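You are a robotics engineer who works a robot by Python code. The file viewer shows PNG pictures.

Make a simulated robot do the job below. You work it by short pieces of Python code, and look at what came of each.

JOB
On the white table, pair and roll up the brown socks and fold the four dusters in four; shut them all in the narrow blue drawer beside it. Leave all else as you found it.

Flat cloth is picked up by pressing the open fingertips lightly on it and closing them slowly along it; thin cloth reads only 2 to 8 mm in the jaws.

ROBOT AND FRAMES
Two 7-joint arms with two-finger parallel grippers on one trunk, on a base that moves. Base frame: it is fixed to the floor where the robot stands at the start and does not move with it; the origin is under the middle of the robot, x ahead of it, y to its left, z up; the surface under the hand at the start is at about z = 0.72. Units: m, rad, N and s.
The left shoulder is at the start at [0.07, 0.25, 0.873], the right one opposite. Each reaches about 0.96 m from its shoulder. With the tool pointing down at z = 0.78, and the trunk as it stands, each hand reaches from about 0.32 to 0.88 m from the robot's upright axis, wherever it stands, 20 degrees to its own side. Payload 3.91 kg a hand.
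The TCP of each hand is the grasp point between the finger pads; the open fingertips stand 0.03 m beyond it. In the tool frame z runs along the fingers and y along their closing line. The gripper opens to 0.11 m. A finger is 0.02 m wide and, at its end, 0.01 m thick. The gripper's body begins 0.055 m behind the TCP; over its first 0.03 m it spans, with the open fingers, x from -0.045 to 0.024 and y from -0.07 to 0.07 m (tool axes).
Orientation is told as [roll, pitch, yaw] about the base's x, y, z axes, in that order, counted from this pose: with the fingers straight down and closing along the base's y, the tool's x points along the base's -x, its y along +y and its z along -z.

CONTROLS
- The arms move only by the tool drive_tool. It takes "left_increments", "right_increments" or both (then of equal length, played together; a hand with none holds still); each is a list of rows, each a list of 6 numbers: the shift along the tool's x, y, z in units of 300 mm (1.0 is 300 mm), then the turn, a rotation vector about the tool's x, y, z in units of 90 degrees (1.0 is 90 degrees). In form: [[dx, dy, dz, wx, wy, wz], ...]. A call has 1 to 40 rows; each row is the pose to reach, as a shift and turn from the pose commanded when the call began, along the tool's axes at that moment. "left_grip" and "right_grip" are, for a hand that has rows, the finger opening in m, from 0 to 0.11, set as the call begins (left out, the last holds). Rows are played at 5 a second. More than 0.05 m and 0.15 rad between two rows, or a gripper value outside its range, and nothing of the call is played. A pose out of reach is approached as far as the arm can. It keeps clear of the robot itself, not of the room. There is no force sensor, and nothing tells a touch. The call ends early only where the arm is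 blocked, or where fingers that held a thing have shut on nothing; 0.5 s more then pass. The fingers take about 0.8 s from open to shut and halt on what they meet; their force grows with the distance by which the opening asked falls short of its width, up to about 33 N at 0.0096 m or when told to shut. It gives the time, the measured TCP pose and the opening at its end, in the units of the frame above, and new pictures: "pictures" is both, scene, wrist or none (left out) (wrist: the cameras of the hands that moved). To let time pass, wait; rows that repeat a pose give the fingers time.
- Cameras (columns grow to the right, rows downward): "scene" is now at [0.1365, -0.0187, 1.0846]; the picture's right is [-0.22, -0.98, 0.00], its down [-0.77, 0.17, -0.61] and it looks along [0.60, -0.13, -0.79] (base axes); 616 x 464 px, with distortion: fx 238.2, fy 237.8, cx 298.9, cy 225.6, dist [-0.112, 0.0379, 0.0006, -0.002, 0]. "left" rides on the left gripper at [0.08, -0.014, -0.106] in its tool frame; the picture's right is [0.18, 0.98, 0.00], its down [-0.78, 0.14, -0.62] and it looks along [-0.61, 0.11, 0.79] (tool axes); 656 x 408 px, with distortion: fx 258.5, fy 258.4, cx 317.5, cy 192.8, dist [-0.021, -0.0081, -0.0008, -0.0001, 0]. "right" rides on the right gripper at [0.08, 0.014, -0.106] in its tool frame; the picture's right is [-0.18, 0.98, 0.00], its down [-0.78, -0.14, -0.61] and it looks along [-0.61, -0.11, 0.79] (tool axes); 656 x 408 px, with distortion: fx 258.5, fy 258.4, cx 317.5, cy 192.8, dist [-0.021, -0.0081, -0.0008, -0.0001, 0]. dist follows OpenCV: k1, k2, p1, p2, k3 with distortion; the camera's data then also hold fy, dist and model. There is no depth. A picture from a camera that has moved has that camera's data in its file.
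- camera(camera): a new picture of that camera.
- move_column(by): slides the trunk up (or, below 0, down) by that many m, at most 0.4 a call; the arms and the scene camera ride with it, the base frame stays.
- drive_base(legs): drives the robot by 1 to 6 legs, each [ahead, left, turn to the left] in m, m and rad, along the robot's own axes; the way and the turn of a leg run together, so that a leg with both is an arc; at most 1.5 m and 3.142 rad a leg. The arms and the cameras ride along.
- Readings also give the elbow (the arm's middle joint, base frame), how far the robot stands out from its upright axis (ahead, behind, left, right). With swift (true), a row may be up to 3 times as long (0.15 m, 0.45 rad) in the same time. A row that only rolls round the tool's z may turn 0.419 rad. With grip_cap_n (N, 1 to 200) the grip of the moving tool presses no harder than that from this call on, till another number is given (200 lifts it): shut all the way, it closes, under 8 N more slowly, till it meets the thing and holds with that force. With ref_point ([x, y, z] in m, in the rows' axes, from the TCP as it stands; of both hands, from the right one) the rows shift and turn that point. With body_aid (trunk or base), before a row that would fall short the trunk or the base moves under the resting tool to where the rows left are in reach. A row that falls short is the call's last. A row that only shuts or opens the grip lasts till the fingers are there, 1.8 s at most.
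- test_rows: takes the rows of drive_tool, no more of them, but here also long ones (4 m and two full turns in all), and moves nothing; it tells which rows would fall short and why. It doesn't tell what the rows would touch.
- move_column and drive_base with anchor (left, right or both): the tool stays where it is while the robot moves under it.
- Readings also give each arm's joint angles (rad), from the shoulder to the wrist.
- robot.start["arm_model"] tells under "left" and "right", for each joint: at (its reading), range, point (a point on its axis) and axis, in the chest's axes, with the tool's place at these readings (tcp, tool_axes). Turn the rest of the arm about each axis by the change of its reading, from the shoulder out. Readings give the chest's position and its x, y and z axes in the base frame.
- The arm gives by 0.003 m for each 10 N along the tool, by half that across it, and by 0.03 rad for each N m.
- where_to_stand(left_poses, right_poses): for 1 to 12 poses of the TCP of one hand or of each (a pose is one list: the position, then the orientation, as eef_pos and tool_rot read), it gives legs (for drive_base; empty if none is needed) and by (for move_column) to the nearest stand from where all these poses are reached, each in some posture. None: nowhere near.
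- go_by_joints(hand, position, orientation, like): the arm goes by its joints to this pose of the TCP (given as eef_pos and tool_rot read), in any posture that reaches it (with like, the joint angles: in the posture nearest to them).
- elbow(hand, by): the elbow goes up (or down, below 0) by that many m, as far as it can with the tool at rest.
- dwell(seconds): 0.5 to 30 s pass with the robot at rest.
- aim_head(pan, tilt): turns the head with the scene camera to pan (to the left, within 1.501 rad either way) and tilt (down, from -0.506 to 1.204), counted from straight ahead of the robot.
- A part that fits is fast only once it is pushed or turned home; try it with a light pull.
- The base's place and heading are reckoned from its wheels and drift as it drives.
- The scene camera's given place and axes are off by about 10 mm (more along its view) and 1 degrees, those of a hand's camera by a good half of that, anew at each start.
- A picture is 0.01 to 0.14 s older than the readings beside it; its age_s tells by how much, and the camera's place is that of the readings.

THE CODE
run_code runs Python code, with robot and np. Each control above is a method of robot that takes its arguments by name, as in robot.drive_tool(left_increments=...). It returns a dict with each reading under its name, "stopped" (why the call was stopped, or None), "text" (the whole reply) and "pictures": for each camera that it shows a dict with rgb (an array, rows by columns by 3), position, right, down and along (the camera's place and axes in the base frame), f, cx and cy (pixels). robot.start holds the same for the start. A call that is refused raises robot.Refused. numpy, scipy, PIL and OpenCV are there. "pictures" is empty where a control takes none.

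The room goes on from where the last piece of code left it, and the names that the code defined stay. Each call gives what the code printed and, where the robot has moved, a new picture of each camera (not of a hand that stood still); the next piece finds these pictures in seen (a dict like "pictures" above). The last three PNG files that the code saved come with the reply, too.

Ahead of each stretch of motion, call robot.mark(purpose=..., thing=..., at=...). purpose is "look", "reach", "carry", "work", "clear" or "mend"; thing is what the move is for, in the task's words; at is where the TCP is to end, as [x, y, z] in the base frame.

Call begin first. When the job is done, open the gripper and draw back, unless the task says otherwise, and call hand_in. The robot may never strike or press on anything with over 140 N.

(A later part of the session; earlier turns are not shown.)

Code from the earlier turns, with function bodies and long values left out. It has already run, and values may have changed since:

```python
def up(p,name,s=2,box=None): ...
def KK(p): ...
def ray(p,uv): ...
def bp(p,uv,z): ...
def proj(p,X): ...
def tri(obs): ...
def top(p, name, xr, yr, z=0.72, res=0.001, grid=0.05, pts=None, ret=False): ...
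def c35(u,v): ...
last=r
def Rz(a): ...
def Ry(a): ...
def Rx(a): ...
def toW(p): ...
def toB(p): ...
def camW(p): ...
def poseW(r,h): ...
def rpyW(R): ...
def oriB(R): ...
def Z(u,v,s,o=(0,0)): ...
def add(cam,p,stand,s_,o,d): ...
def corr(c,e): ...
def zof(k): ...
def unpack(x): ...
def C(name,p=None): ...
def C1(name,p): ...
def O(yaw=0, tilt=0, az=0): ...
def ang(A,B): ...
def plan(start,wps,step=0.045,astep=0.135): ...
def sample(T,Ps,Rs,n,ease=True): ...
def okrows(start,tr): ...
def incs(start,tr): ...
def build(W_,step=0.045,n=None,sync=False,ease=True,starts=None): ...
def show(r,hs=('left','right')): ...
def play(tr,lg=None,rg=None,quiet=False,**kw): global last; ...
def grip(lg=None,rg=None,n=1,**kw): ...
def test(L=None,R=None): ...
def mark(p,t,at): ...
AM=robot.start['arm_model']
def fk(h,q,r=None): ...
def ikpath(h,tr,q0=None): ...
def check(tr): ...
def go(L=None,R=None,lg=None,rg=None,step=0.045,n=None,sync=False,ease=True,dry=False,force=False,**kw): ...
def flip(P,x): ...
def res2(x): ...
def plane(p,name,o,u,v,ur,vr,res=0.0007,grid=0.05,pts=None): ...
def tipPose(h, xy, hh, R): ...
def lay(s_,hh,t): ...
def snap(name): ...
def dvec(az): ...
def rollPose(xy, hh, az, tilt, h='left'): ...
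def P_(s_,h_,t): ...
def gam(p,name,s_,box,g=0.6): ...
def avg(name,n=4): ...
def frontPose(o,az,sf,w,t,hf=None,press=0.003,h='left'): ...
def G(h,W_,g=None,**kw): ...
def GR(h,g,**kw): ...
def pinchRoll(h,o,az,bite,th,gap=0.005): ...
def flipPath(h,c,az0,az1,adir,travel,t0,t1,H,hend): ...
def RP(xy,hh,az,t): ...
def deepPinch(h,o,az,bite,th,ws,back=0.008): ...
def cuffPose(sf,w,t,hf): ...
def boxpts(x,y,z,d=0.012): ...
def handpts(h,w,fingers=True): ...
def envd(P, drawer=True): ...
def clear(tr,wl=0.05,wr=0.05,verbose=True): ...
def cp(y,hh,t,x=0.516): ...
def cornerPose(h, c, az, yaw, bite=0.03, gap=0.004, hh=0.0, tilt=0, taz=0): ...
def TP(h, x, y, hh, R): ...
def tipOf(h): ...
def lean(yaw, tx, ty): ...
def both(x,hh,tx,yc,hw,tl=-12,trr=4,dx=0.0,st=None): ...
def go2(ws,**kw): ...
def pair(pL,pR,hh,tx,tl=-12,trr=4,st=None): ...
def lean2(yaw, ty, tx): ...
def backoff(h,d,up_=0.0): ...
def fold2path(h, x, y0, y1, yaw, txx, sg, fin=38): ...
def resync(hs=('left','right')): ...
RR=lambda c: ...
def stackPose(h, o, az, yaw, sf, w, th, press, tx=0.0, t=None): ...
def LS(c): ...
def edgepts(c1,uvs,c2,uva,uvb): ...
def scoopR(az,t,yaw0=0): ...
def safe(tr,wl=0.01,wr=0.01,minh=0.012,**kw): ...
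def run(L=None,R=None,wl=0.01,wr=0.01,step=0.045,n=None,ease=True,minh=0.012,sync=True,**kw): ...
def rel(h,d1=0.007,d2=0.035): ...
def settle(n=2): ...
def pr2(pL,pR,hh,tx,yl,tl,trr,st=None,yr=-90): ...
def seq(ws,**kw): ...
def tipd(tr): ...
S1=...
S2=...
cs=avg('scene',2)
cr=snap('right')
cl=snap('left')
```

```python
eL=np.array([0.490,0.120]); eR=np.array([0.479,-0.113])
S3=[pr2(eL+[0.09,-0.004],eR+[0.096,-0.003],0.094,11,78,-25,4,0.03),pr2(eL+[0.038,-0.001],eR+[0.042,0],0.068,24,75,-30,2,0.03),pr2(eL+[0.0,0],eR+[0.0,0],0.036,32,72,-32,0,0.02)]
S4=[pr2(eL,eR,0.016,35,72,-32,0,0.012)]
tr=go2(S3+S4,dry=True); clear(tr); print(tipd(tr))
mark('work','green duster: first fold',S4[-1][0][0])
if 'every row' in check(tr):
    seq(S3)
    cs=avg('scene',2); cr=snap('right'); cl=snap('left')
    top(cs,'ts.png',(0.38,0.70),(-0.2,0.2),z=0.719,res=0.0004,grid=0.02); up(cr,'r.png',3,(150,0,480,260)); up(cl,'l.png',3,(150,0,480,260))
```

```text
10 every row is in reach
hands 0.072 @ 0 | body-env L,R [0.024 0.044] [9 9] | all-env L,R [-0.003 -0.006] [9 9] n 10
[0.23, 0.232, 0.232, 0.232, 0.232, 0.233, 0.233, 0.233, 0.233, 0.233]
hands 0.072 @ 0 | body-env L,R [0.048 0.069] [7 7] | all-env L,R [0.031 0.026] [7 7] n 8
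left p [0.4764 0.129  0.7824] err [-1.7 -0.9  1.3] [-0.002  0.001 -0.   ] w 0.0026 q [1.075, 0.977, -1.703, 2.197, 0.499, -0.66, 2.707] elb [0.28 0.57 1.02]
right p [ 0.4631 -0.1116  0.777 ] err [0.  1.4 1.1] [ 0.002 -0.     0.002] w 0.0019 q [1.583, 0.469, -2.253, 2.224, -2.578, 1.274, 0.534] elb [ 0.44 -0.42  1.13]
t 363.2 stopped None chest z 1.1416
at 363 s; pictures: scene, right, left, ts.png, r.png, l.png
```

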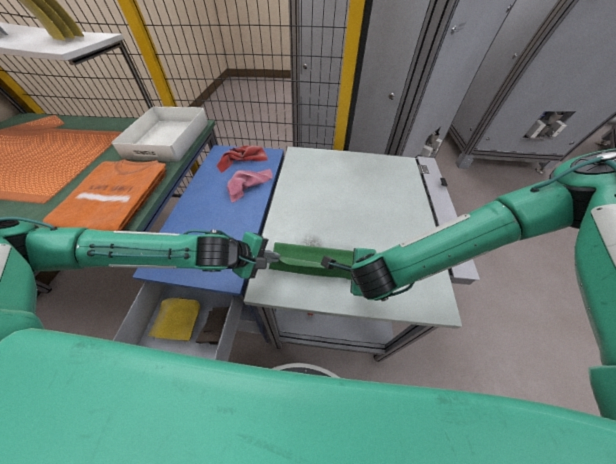

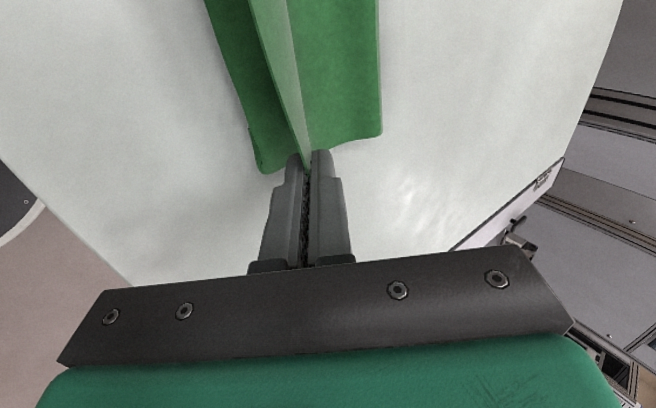

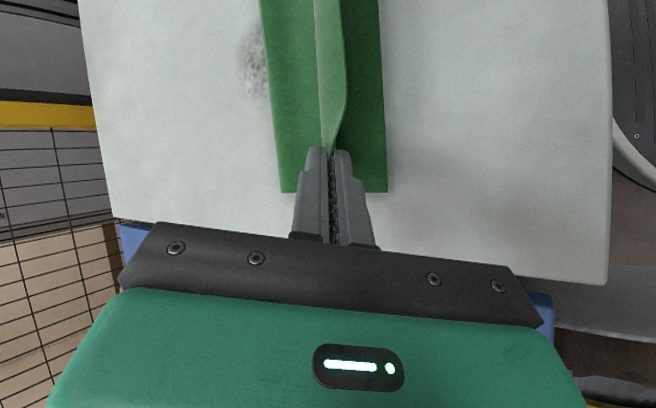

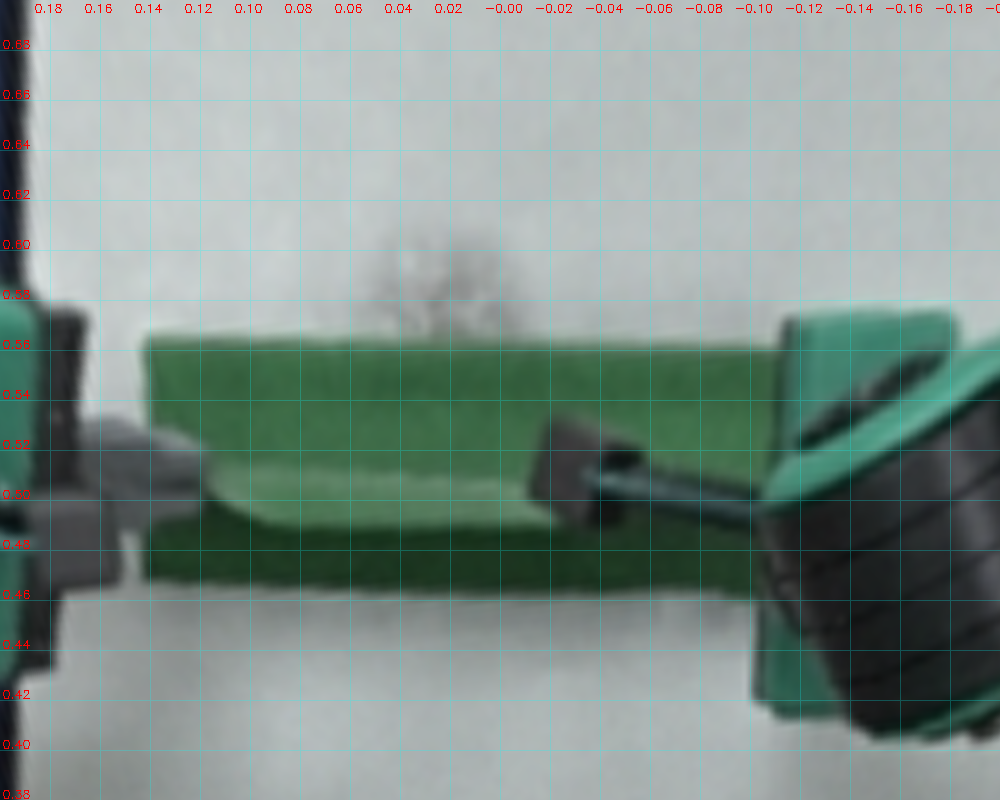

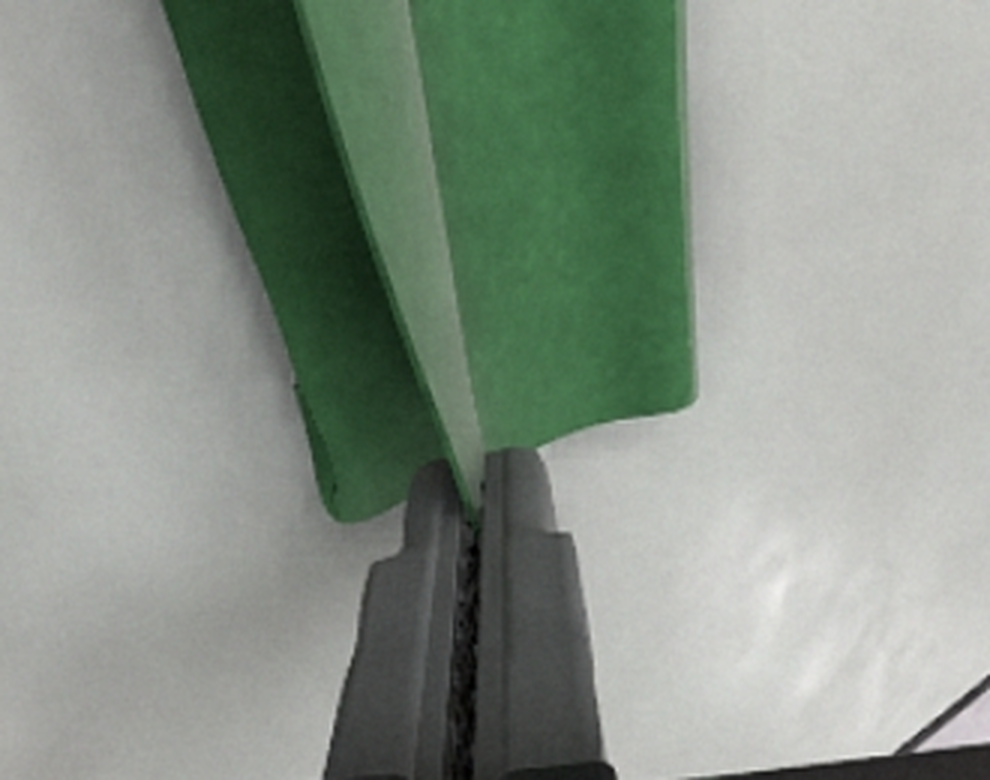

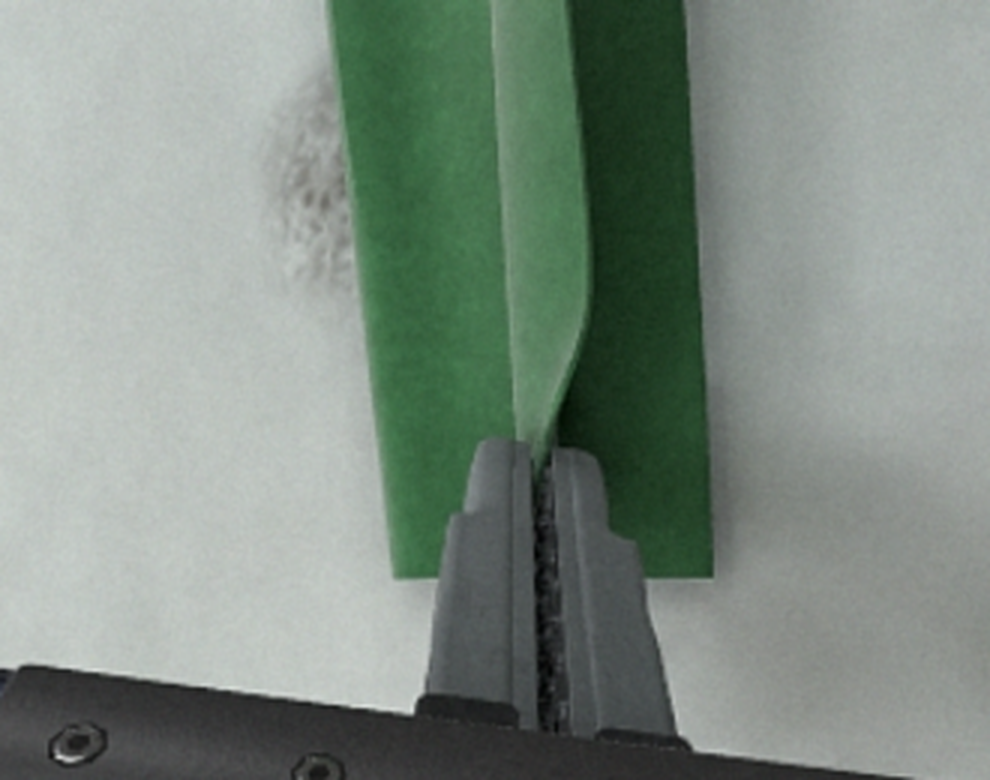

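```python
cs=avg('scene',5); cr=avg('right',5); cl=avg('left',4)
o3=(150,0)
for z in (0.716,0.722,0.73): print(z,'L fold',np.round(bp(LS(cl),Z(393,578,3,o3),z),3),'L free',np.round(bp(LS(cl),Z(713,578,3,o3),z),3),'R fold',np.round(bp(cr,Z(697,402,3,o3),z),3),'R free',np.round(bp(cr,Z(335,520,3,o3),z),3))
gam(cr,'r.png',7,(220,90,400,200),0.7); gam(cs,'s.png',9,(260,230,370,290),0.7)
```

```text
0.716 L fold [0.566 0.139 0.716] L free [0.466 0.143 0.716] R fold [ 0.565 -0.136  0.716] R free [ 0.459 -0.122  0.716]
0.722 L fold [0.56  0.139 0.722] L free [0.464 0.142 0.722] R fold [ 0.559 -0.132  0.722] R free [ 0.458 -0.119  0.722]
0.73 L fold [0.552 0.138 0.73 ] L free [0.461 0.141 0.73 ] R fold [ 0.552 -0.127  0.73 ] R free [ 0.456 -0.114  0.73 ]
at 363 s; pictures: r.png, s.png
```

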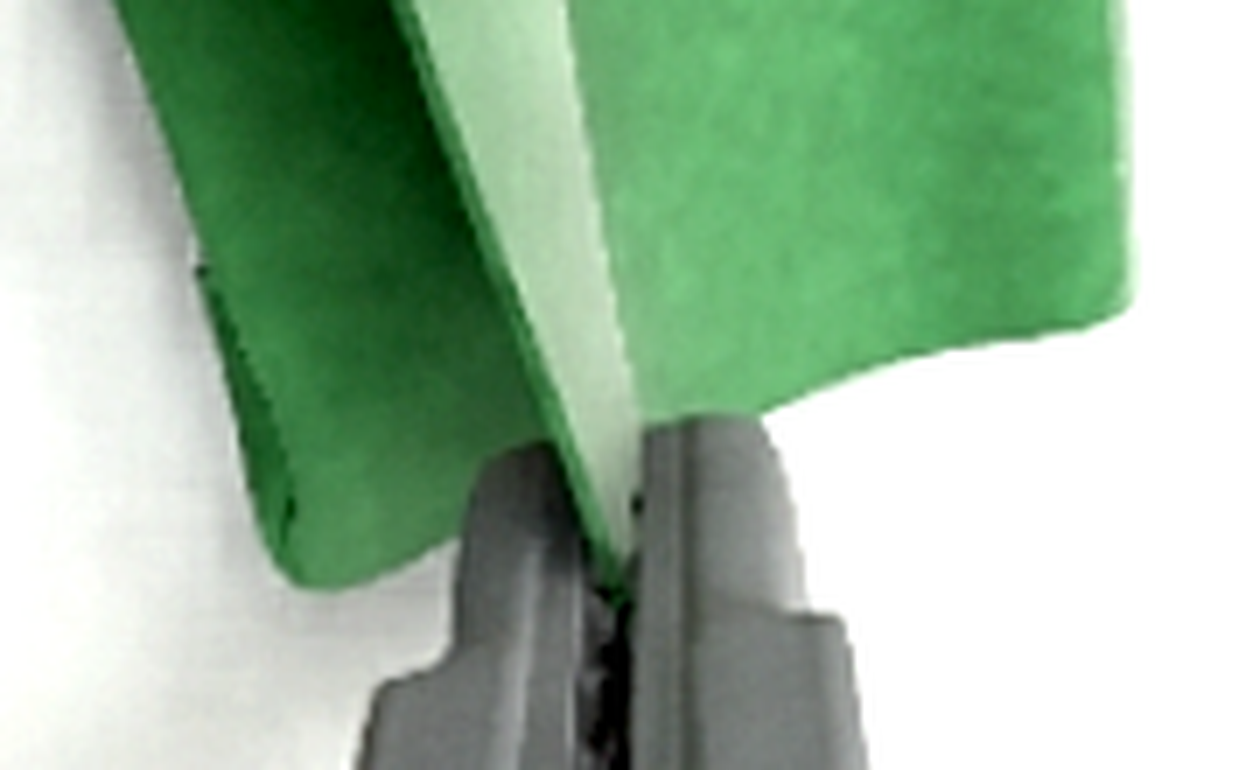

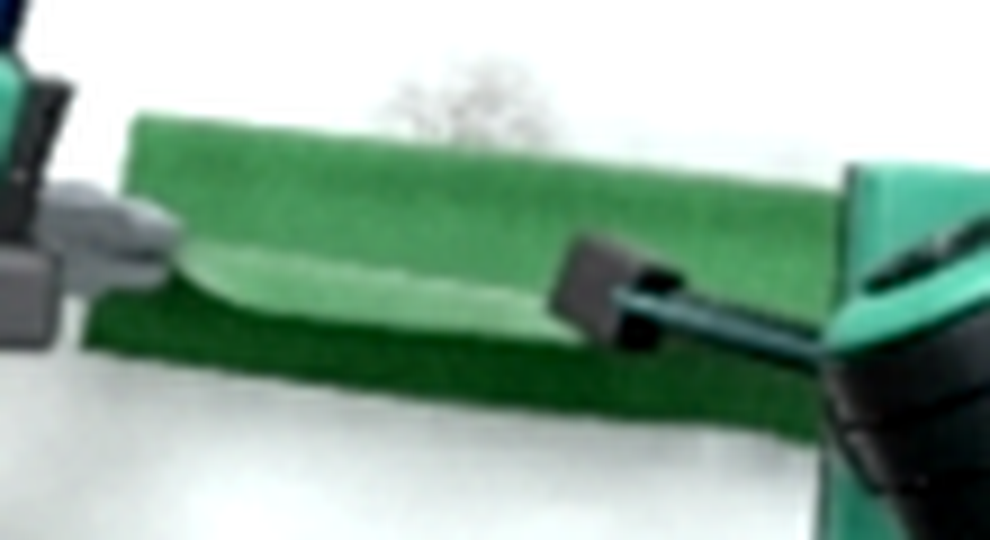

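```python
cl=avg('left',10); cr=avg('right',10); cs=avg('scene',10)
def boost(c,name,s,box,g=0.5):
    x0,y0,x1,y1=box; sub=(c['rgb'][y0:y1,x0:x1]/255.)**g; up((np.clip((sub-np.percentile(sub,1))/(np.percentile(sub,99)-np.percentile(sub,1)),0,1)*255).astype(np.uint8),name,s)
boost(cl,'l.png',8,(320,100,440,220)); boost(cr,'r.png',6,(180,0,340,190)); boost(cs,'s.png',12,(265,255,365,290))
```

```text
at 363 s; pictures: l.png, r.png, s.png
```

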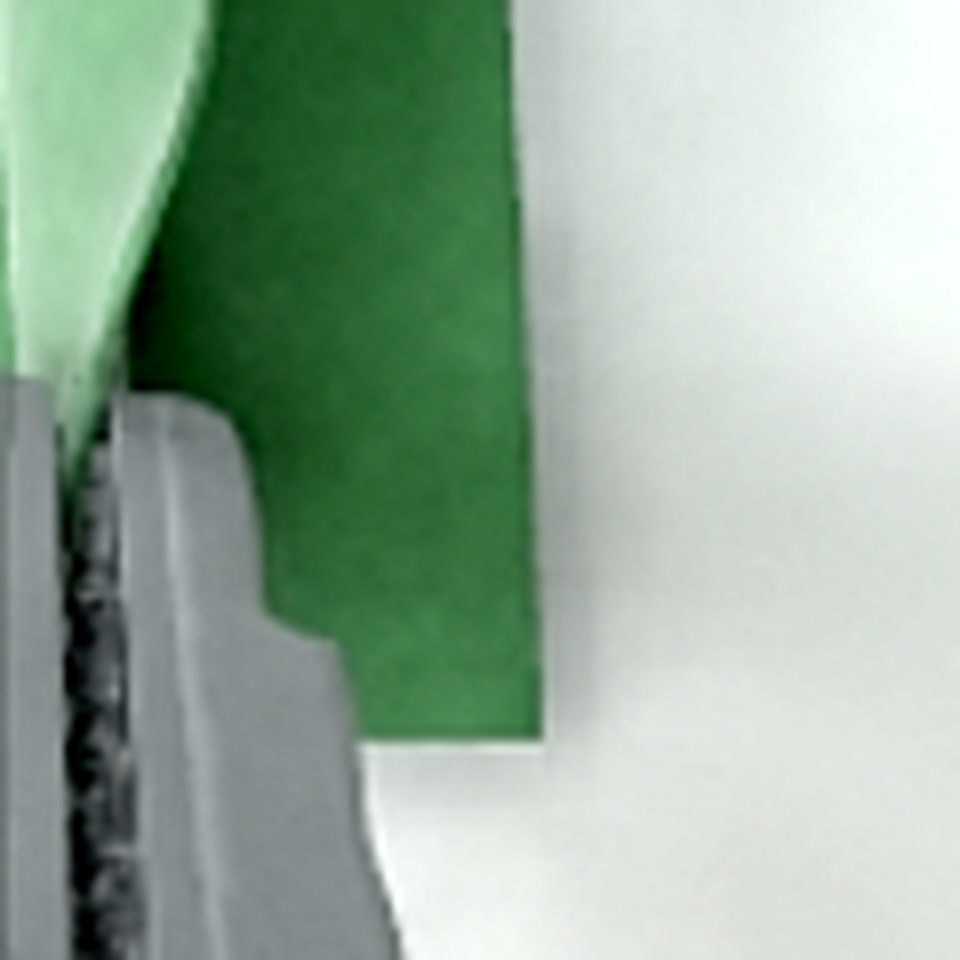

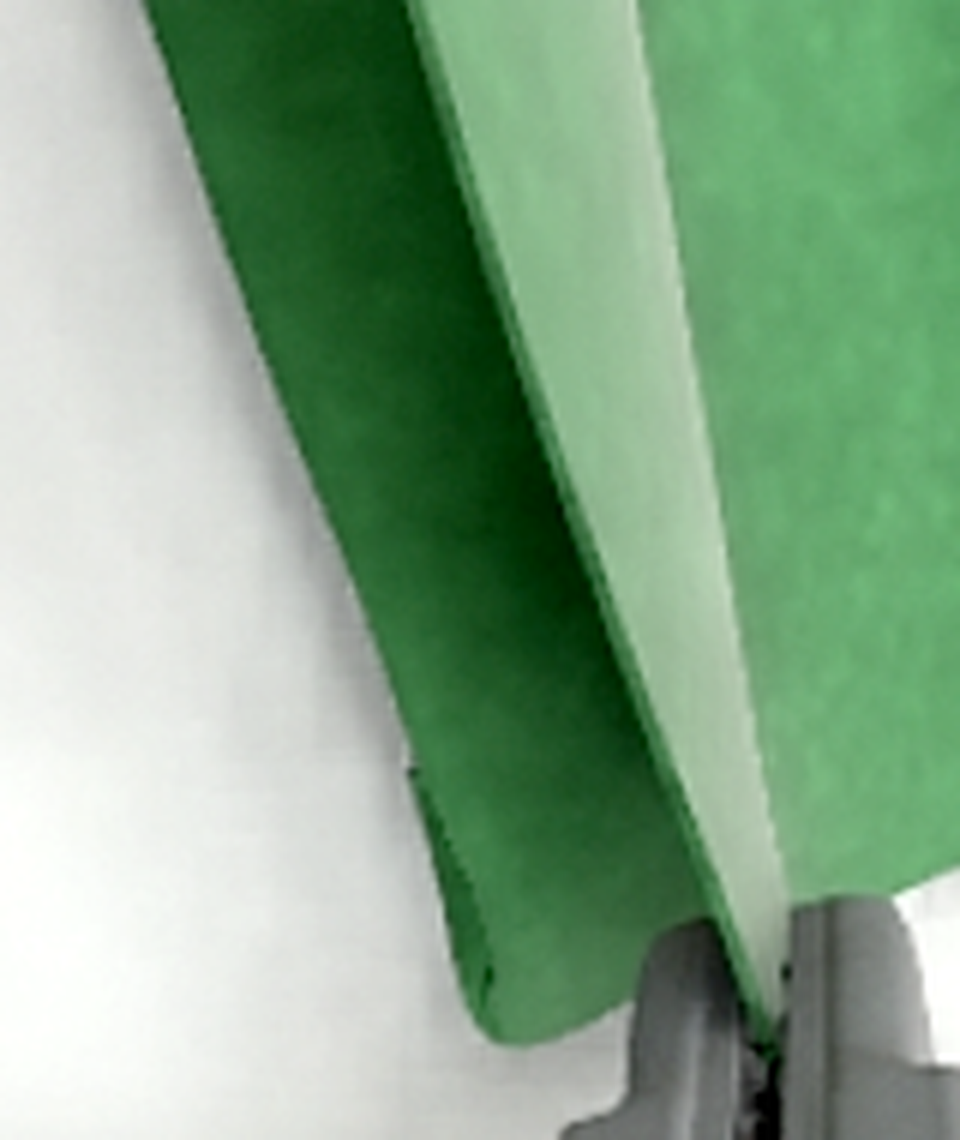

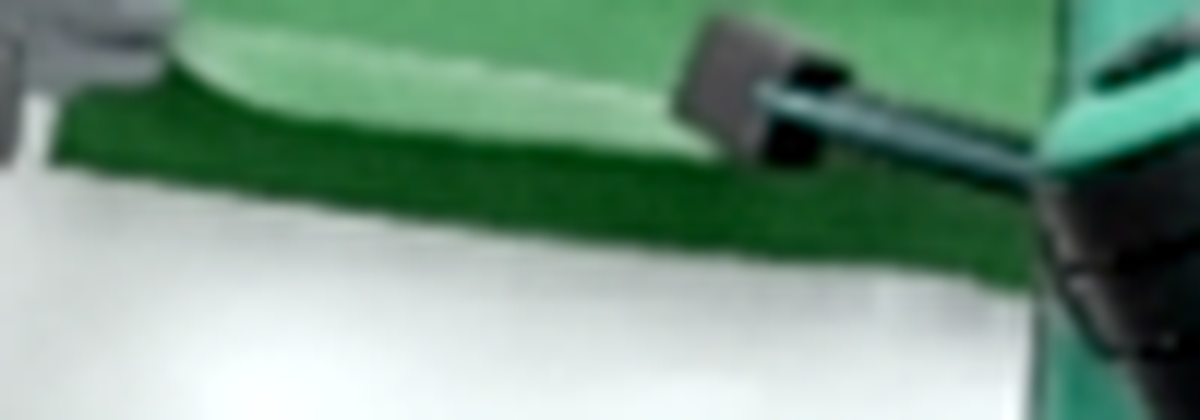

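```python
seq([pr2(eL,eR,0.017,35,72,-32,0,0.012)],wl=0.004,wr=0.004)
mark('clear','green duster, folded once',rel('left')[-1][0])
run(L=rel('left',0.007,0.04),R=rel('right',0.007,0.04),lg=0.016,rg=0.016,ease=False,wl=0.016,wr=0.016,quiet=True)
cs=avg('scene',2); top(cs,'ts0.png',(0.40,0.64),(-0.2,0.2),z=0.719,res=0.0004,grid=0.02)
Lw=[TP('left',0.47,0.19,0.07,lean(40,16,-44)),TP('left',0.495,0.215,0.045,lean(0,0,-52))]
Rw=[TP('right',0.515,0.0,0.07,lean(-90,12,10)),TP('right',0.553,0.116,0.05,lean(-90,0,16))]
mark('reach','left end of the green duster',TP('right',0.553,0.118,0.002,lean(-90,0,16))[0])
run(L=Lw,R=Rw,wl=0.05,wr=0.034,lg=0.05,rg=0.034)
cs=avg('scene',2); cr=avg('right',3); cl=avg('left',3)
up(cl,'l.png',2); top(cr,'tr.png',(0.42,0.62),(0.02,0.20),z=0.72,res=0.0003,grid=0.02)
```

```text
hands 0.103 @ 0 | body-env L,R [0.025 0.045] [2 2] | all-env L,R [0.013 0.008] [2 2] n 3
left p [0.4747 0.129  0.7628] err [-2.3 -0.9  1.5] [-0.     0.002 -0.003] w 0.0026 q [0.922, 0.972, -1.597, 2.171, 0.394, -0.654, 2.674] elb [0.26 0.57 1.  ]
right p [ 0.462  -0.1116  0.7576] err [0.2 1.4 1.5] [ 0.002  0.002 -0.003] w 0.0019 q [1.525, 0.452, -2.278, 2.199, -2.683, 1.312, 0.583] elb [ 0.44 -0.41  1.11]
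t 364.3 stopped None chest z 1.1421
hands 0.104 @ 0 | body-env L,R [0.028 0.048] [0 0] | all-env L,R [0.012 0.008] [0 0] n 4
hands 0.066 @ 8 | body-env L,R [0.05  0.088] [8 0] | all-env L,R [0.024 0.04 ] [8 0] n 9
left p [0.495  0.2323 0.788 ] err [-1.6 -0.3  1. ] [-0.    -0.     0.002] w 0.0503 q [1.187, 1.138, -1.723, 1.843, 2.295, -0.698, 0.105] elb [0.24 0.6  1.07]
right p [0.5535 0.1075 0.7949] err [ 0.5 -0.2  1.6] [-0.    -0.003 -0.001] w 0.034 q [1.51, 0.129, -1.913, 1.508, -1.562, 0.941, -0.197] elb [ 0.47 -0.28  1.11]
t 368.6 stopped None chest z 1.1402
at 369 s; pictures: scene, right, left, ts0.png, l.png, tr.png
```

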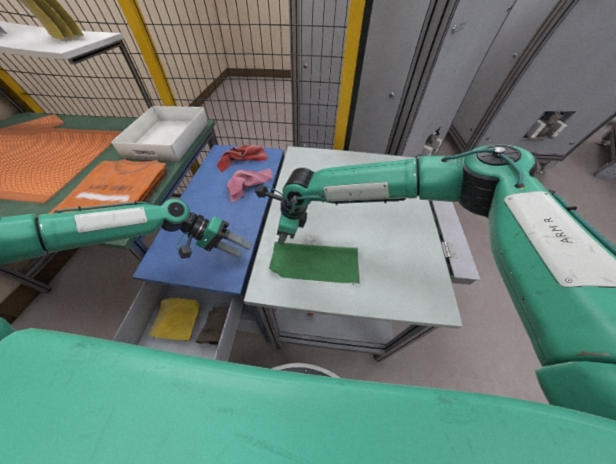

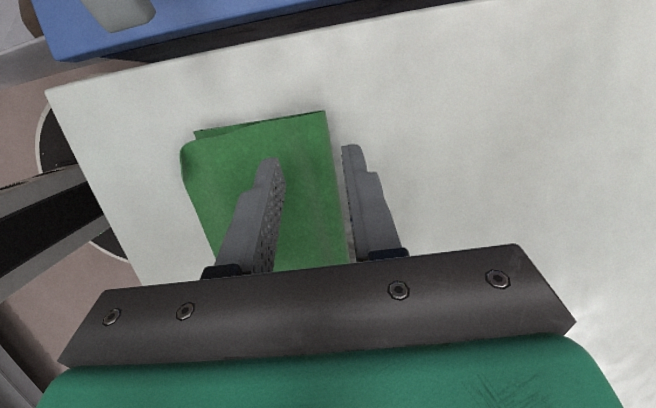

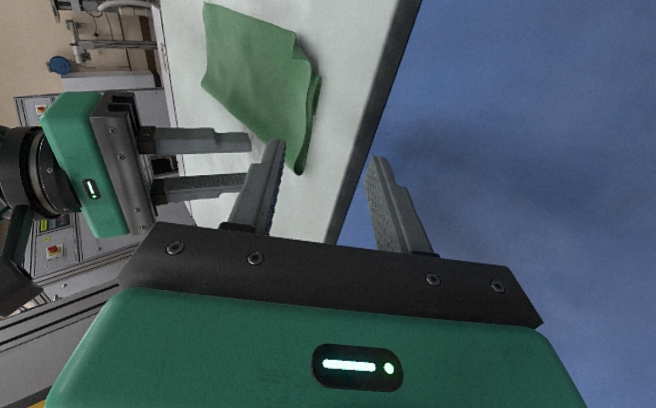

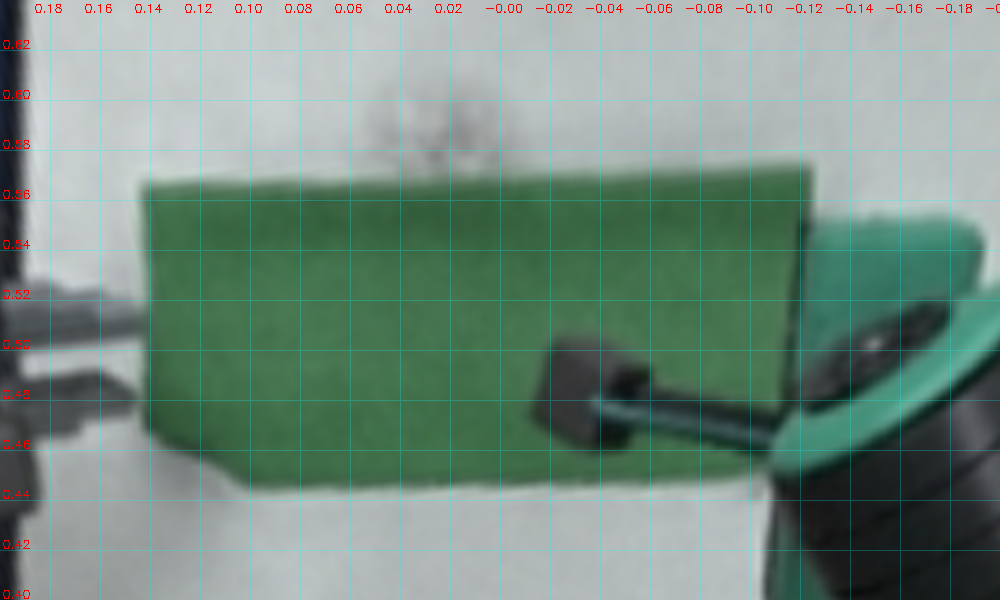

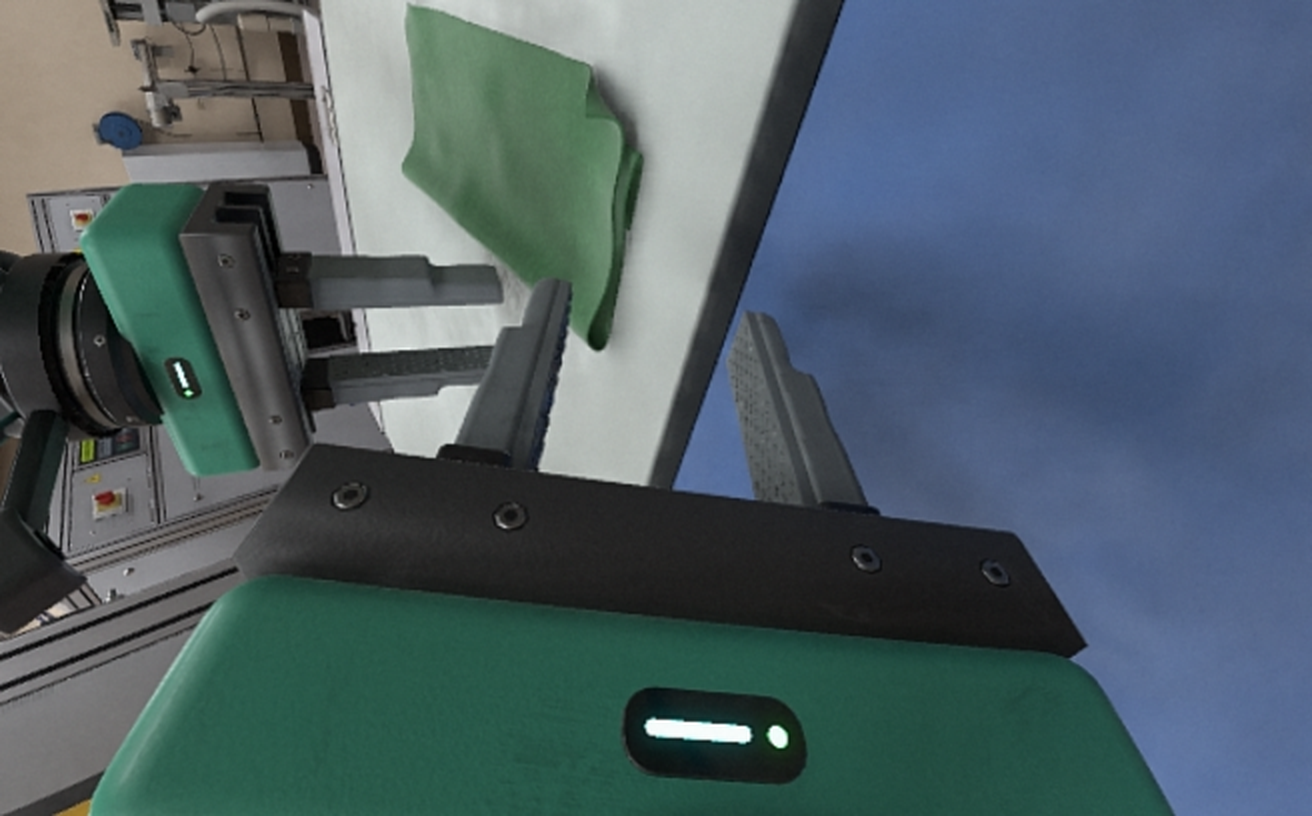

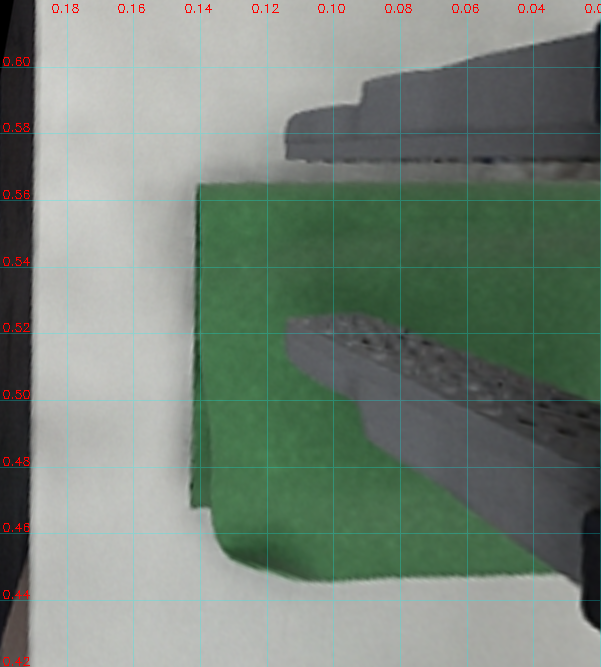

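```python
import inspect
cs=avg('scene',4); cr=avg('right',3); cl=avg('left',3)
top(cs,'a.png',(0.38,0.70),(-0.22,0.24),z=0.7145,res=0.0005)
up(cr,'b.png',1.6); up(cl,'c.png',1.6)
print(tipOf('left'),tipOf('right'))
```

```text
[0.495 0.215 0.045] [0.553 0.116 0.05 ]
at 369 s; pictures: a.png, b.png, c.png
```

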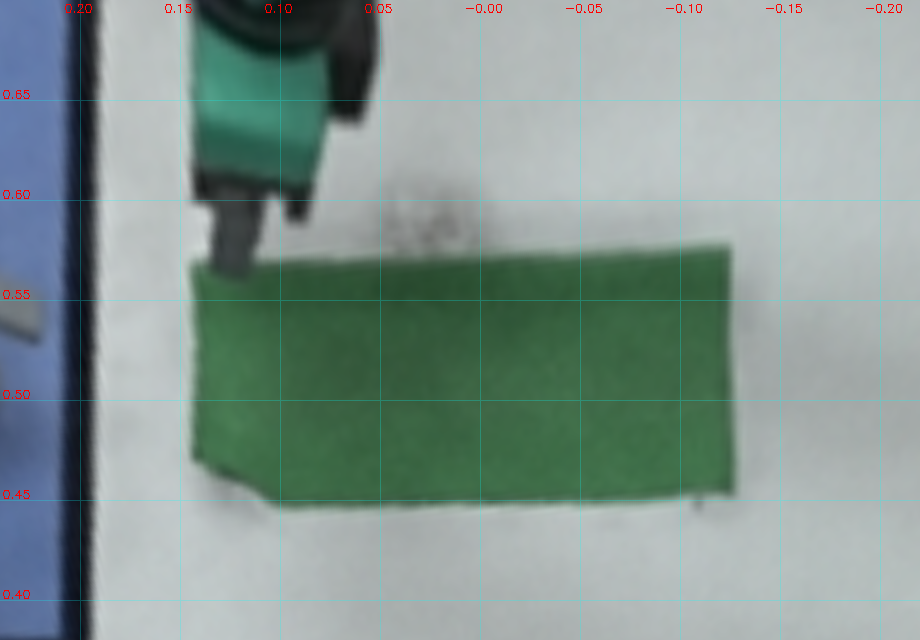

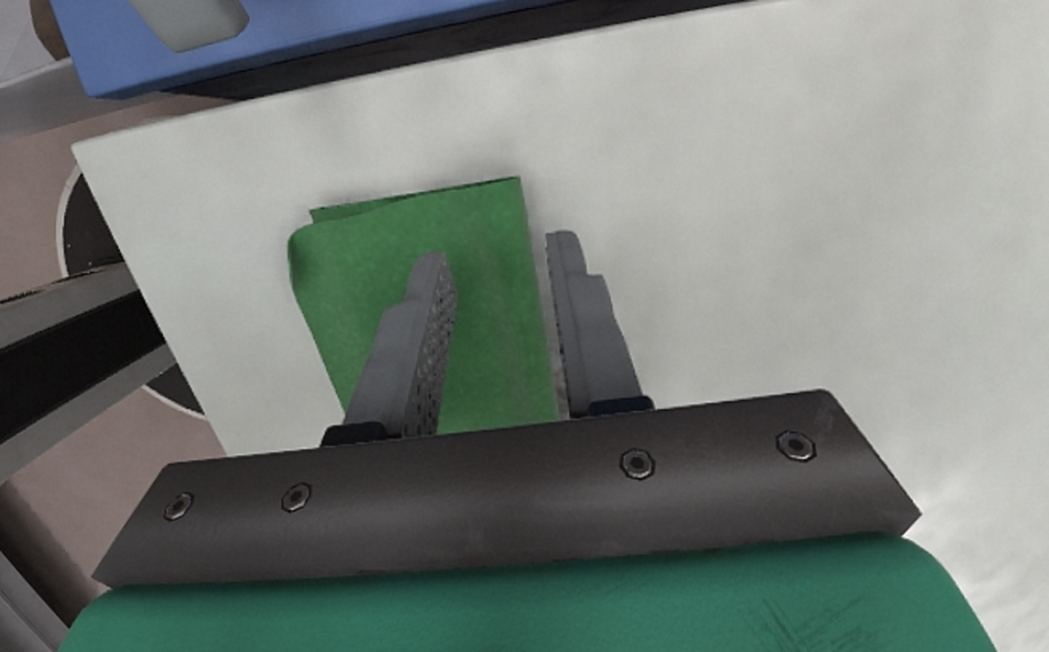

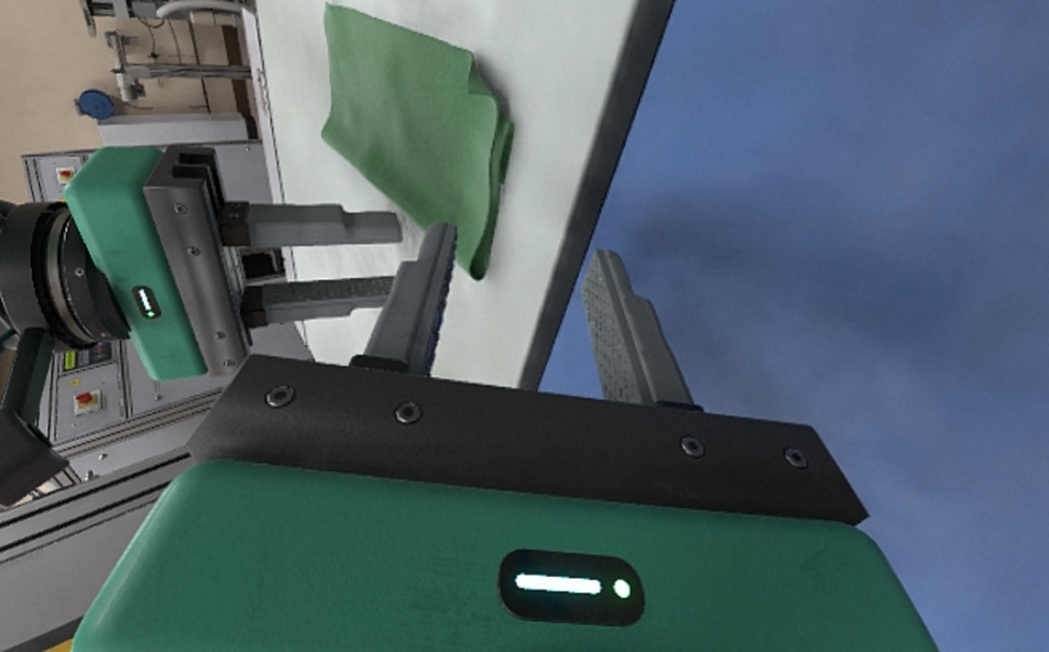

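```python
up(cl,'a.png',6,(190,0,350,190)); up(cr,'b.png',6,(170,95,350,210))
top(cr,'c.png',(0.42,0.60),(0.0,0.18),z=0.7165,res=0.00025,grid=0.02)
```

```text
at 369 s; pictures: a.png, b.png, c.png
```

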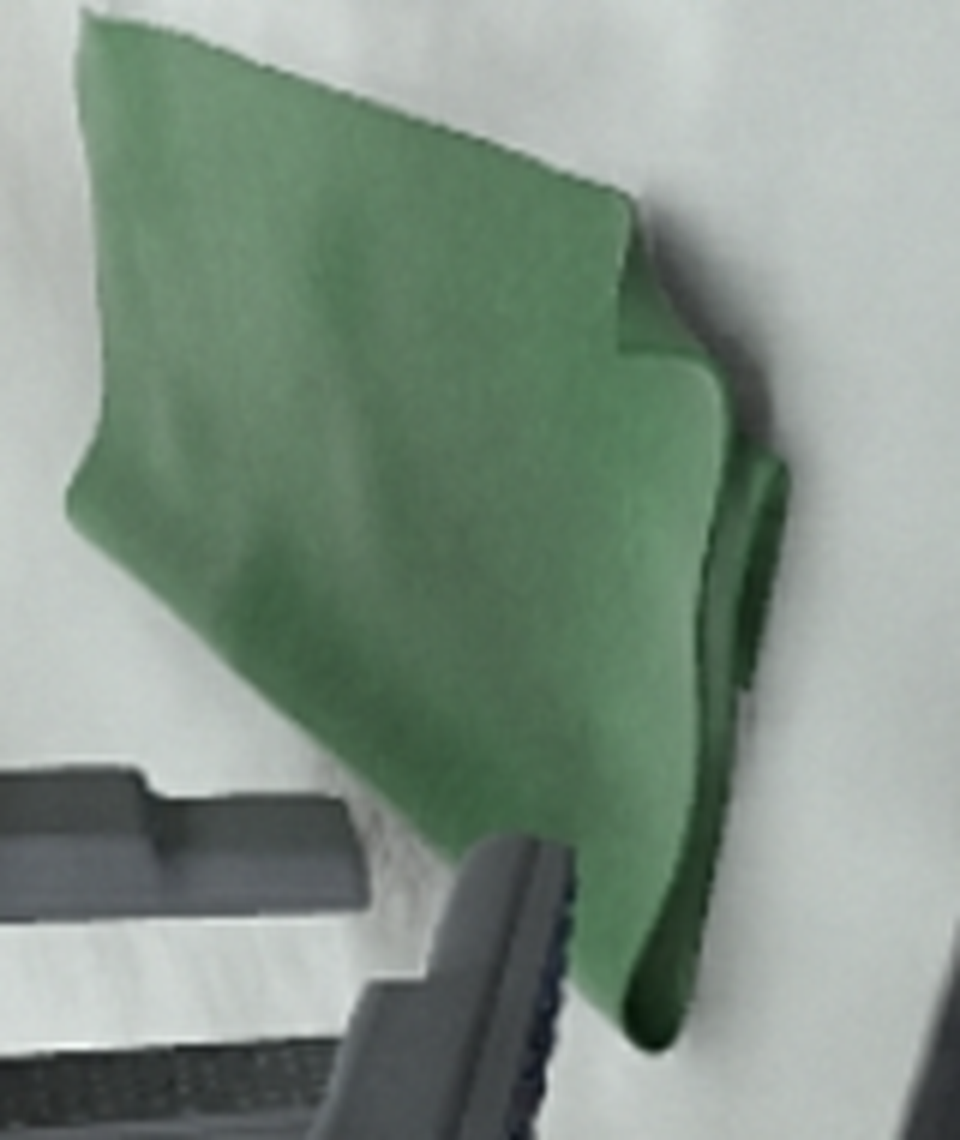

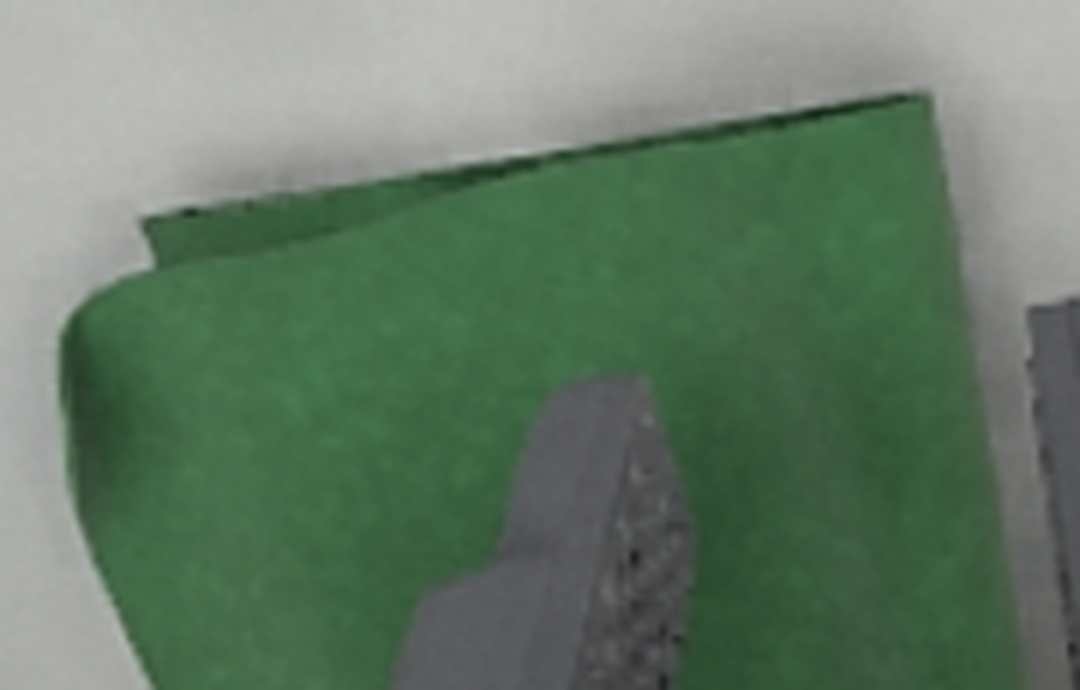

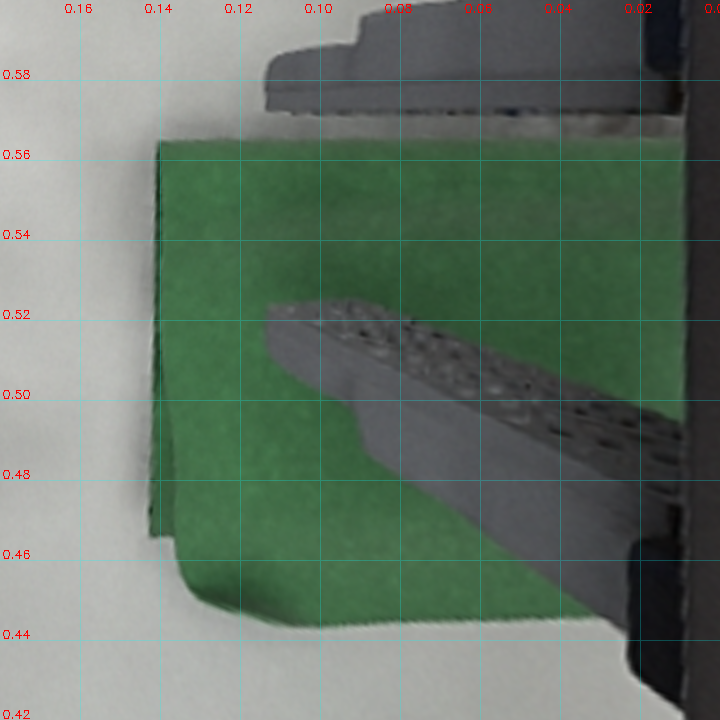

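```python
L_=LS(cl)
for nm,(u,v) in dict(tuckend=(745,692),tuckline=(785,470),fold=(660,1050),rnear=(82,12),rfold=(68,505)).items():
    print(nm,np.round(bp(L_,Z(u,v,6,(190,0)),0.7165),3))
print(np.round(proj(cs,np.array([[0.45,0.14,0.715],[0.45,-0.13,0.715],[0.57,0.14,0.715],[0.57,-0.13,0.715]]))))
cs=avg('scene',8)
uv=proj(cs,np.array([[0.45,0.14,0.715],[0.45,-0.13,0.715],[0.57,0.14,0.715],[0.57,-0.13,0.715]]))
b=(int(uv[:,0].min()-12),int(uv[:,1].min()-12),int(uv[:,0].max()+12),int(uv[:,1].max()+12))
up(cs,'a.png',9,b)
cl=avg('left',8)
up(gam(cl['rgb'],0.7) if False else cl,'b.png',12,(280,50,340,130))
```

```text
tuckend [0.498 0.144 0.716]
tuckline [0.467 0.144 0.716]
fold [0.564 0.139 0.716]
rnear [ 0.45  -0.121  0.716]
rfold [ 0.571 -0.159  0.716]
[[269. 274.]
 [360. 284.]
 [276. 241.]
 [359. 249.]]
at 369 s; pictures: a.png, b.png
```

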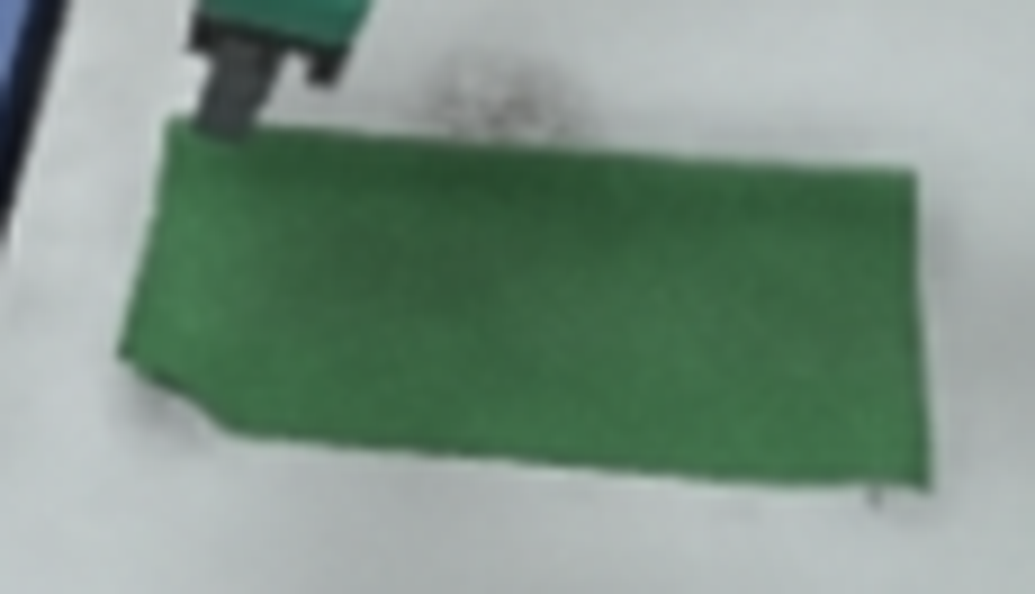

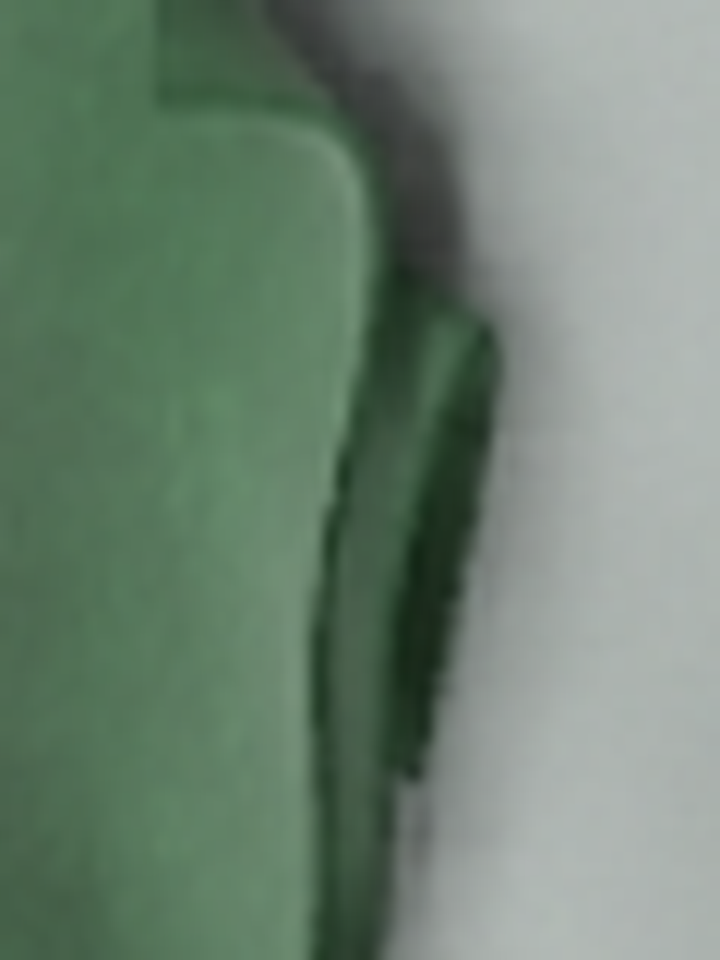

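```python
oL=np.array([0.5652,0.119]); oR=np.array([0.5715,-0.103]); azS=181.6
def sp(h,o,w,sf=0.026,t=2,press=0.0008,az=None,yaw=None):
    az=azS if az is None else az
    return stackPose(h,o,az,(az-270) if yaw is None else yaw,sf,w,0,press,t=t)
pl=sp('left',oL,0.034); pr=sp('right',oR,0.034)
upz=lambda P,d:(P[0]+np.array([0,0,d]),P[1])
Lw=[TP('left',0.535,0.165,0.065,lean(-55,0,-22)),upz(pl,0.028),(*pl,0.012)]
Rw=[TP('right',0.558,-0.04,0.055,lean(-90,0,6)),upz(pr,0.028),(*pr,0.012)]
tr=go(L=Lw,R=Rw,sync=True,dry=True); clear(tr,0.04,0.034)
print(np.round(np.degrees(ikpath('left',tr['left'])[-1][0])),np.round(np.degrees(ikpath('right',tr['right'])[-1][0])))
print(np.round(np.degrees(AM['left']['range'])).T,np.round(np.degrees(AM['right']['range'])).T)
print(np.round(np.degrees(last['left_joint angles'])),np.round(np.degrees(last['right_joint angles'])))
```

```text
17 every row is in reach
hands 0.061 @ 2 | body-env L,R [0.052 0.081] [ 0 16] | all-env L,R [ 0.006 -0.002] [16 16] n 17
[  85.   28. -114.   95.   85.  -66.  -19.] [  88.   24. -120.   93.  -91.   61.  -22.]
[[ -66.  -23. -147.    2. -164. -115. -172.]
 [ 170.  147.  147.  144.  164.  115.  172.]] [[ -66.  -23. -147.    2. -164. -115. -172.]
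 [ 170.  147.  147.  144.  164.  115.  172.]]
[ 68.  65. -99. 106. 131. -40.   6.] [  87.    7. -110.   86.  -89.   54.  -11.]
at 369 s; pictures: scene
```

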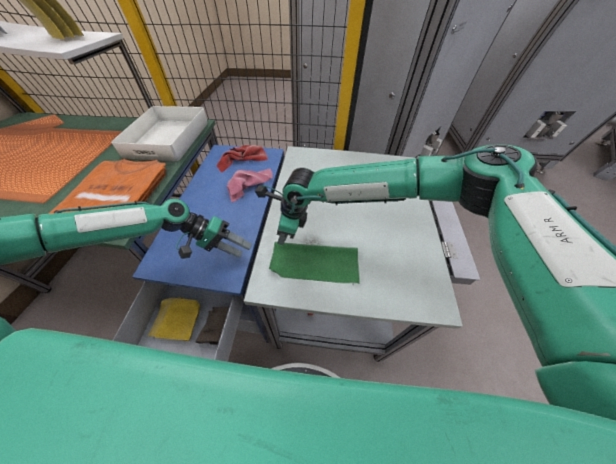

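```python
mark('mend','green duster',pl[0])
run(L=Lw,R=Rw,lg=0.034,rg=0.034,wl=0.04,wr=0.034,grip_cap_n=20)
run(L=[sp('left',oL,0.017,t=3)],R=[sp('right',oR,0.017,t=3)],lg=0.017,rg=0.017,wl=0.02,wr=0.02,ease=False,quiet=True)
r=run(L=[sp('left',oL,0.004,t=4,press=0.0003)],R=[sp('right',oR,0.004,t=4,press=0.0003)],lg=0,rg=0,ease=False)
print(r['text'][:600])
cl=snap('left'); cr=snap('right'); up(cl,'a.png',3,(180,20,480,260)); up(cr,'b.png',3,(180,20,480,260))
```

```text
hands 0.061 @ 2 | body-env L,R [0.052 0.081] [ 0 16] | all-env L,R [ 0.006 -0.002] [16 16] n 17
left p [0.557  0.1112 0.7543] err [-1.9 -1.6  0.7] [-0.     0.004 -0.   ] w 0.0344 q [1.484, 0.492, -1.972, 1.679, 1.471, -1.154, -0.326] elb [0.43 0.42 1.1 ]
right p [ 0.564  -0.1038  0.7478] err [ 0.4 -0.5  3.2] [-0.002 -0.003 -0.002] w 0.034 q [1.548, 0.424, -2.082, 1.641, -1.606, 1.065, -0.37] elb [ 0.44 -0.4   1.12]
t 372.4 stopped None chest z 1.1422
hands 0.071 @ 0 | body-env L,R [0.089 0.08 ] [0 0] | all-env L,R [ 0.006 -0.003] [0 0] n 1
hands 0.071 @ 0 | body-env L,R [0.088 0.079] [0 0] | all-env L,R [ 0.007 -0.002] [0 0] n 1
left p [0.5435 0.111  0.7549] err [-1.4 -1.4  1.1] [-0.002  0.003 -0.002] w 0.0026 q [1.478, 0.503, -1.965, 1.703, 1.492, -1.168, -0.323] elb [0.43 0.42 1.1 ]
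right p [ 0.5502 -0.1038  0.7481] err [ 0.6 -0.2  3.3] [-0.002 -0.004 -0.002] w 0.0026 q [1.545, 0.433, -2.079, 1.665, -1.585, 1.08, -0.368] elb [ 0.44 -0.4   1.12]
t 374.4 stopped None chest z 1.1421
clock: 374.4
left_eef_pos: [0.7462, -0.2926, 0.7549]
left_tool_rot: [-0.073, -0.002, -1.306]
left_gripper_width: 0.0026
left_joint angles: [1.478, 0.503, -1.965, 1.703, 1.492, -1.168, -0.323]
left_elbow: [0.56, -0.015, 1.102]
right_eef_pos: [0.8035, -0.4997, 0.7481]
right_tool_rot: [-0.066, -0.002, -1.306]
right_gripper_width: 0.0026
right_joint angles: [1.545, 0.433, -2.079, 1.665, -1.585, 1.08, -0.368]
right_elbow: [0.769, -0.8168, 1.123]
left joints allow a turn about the tool's z of: [2.618, -3.316]
right joints allow a turn about the tool's z of: [3.316, -2.618]
trunk travel left (down, u
at 374 s; pictures: scene, right, left, a.png, b.png
```

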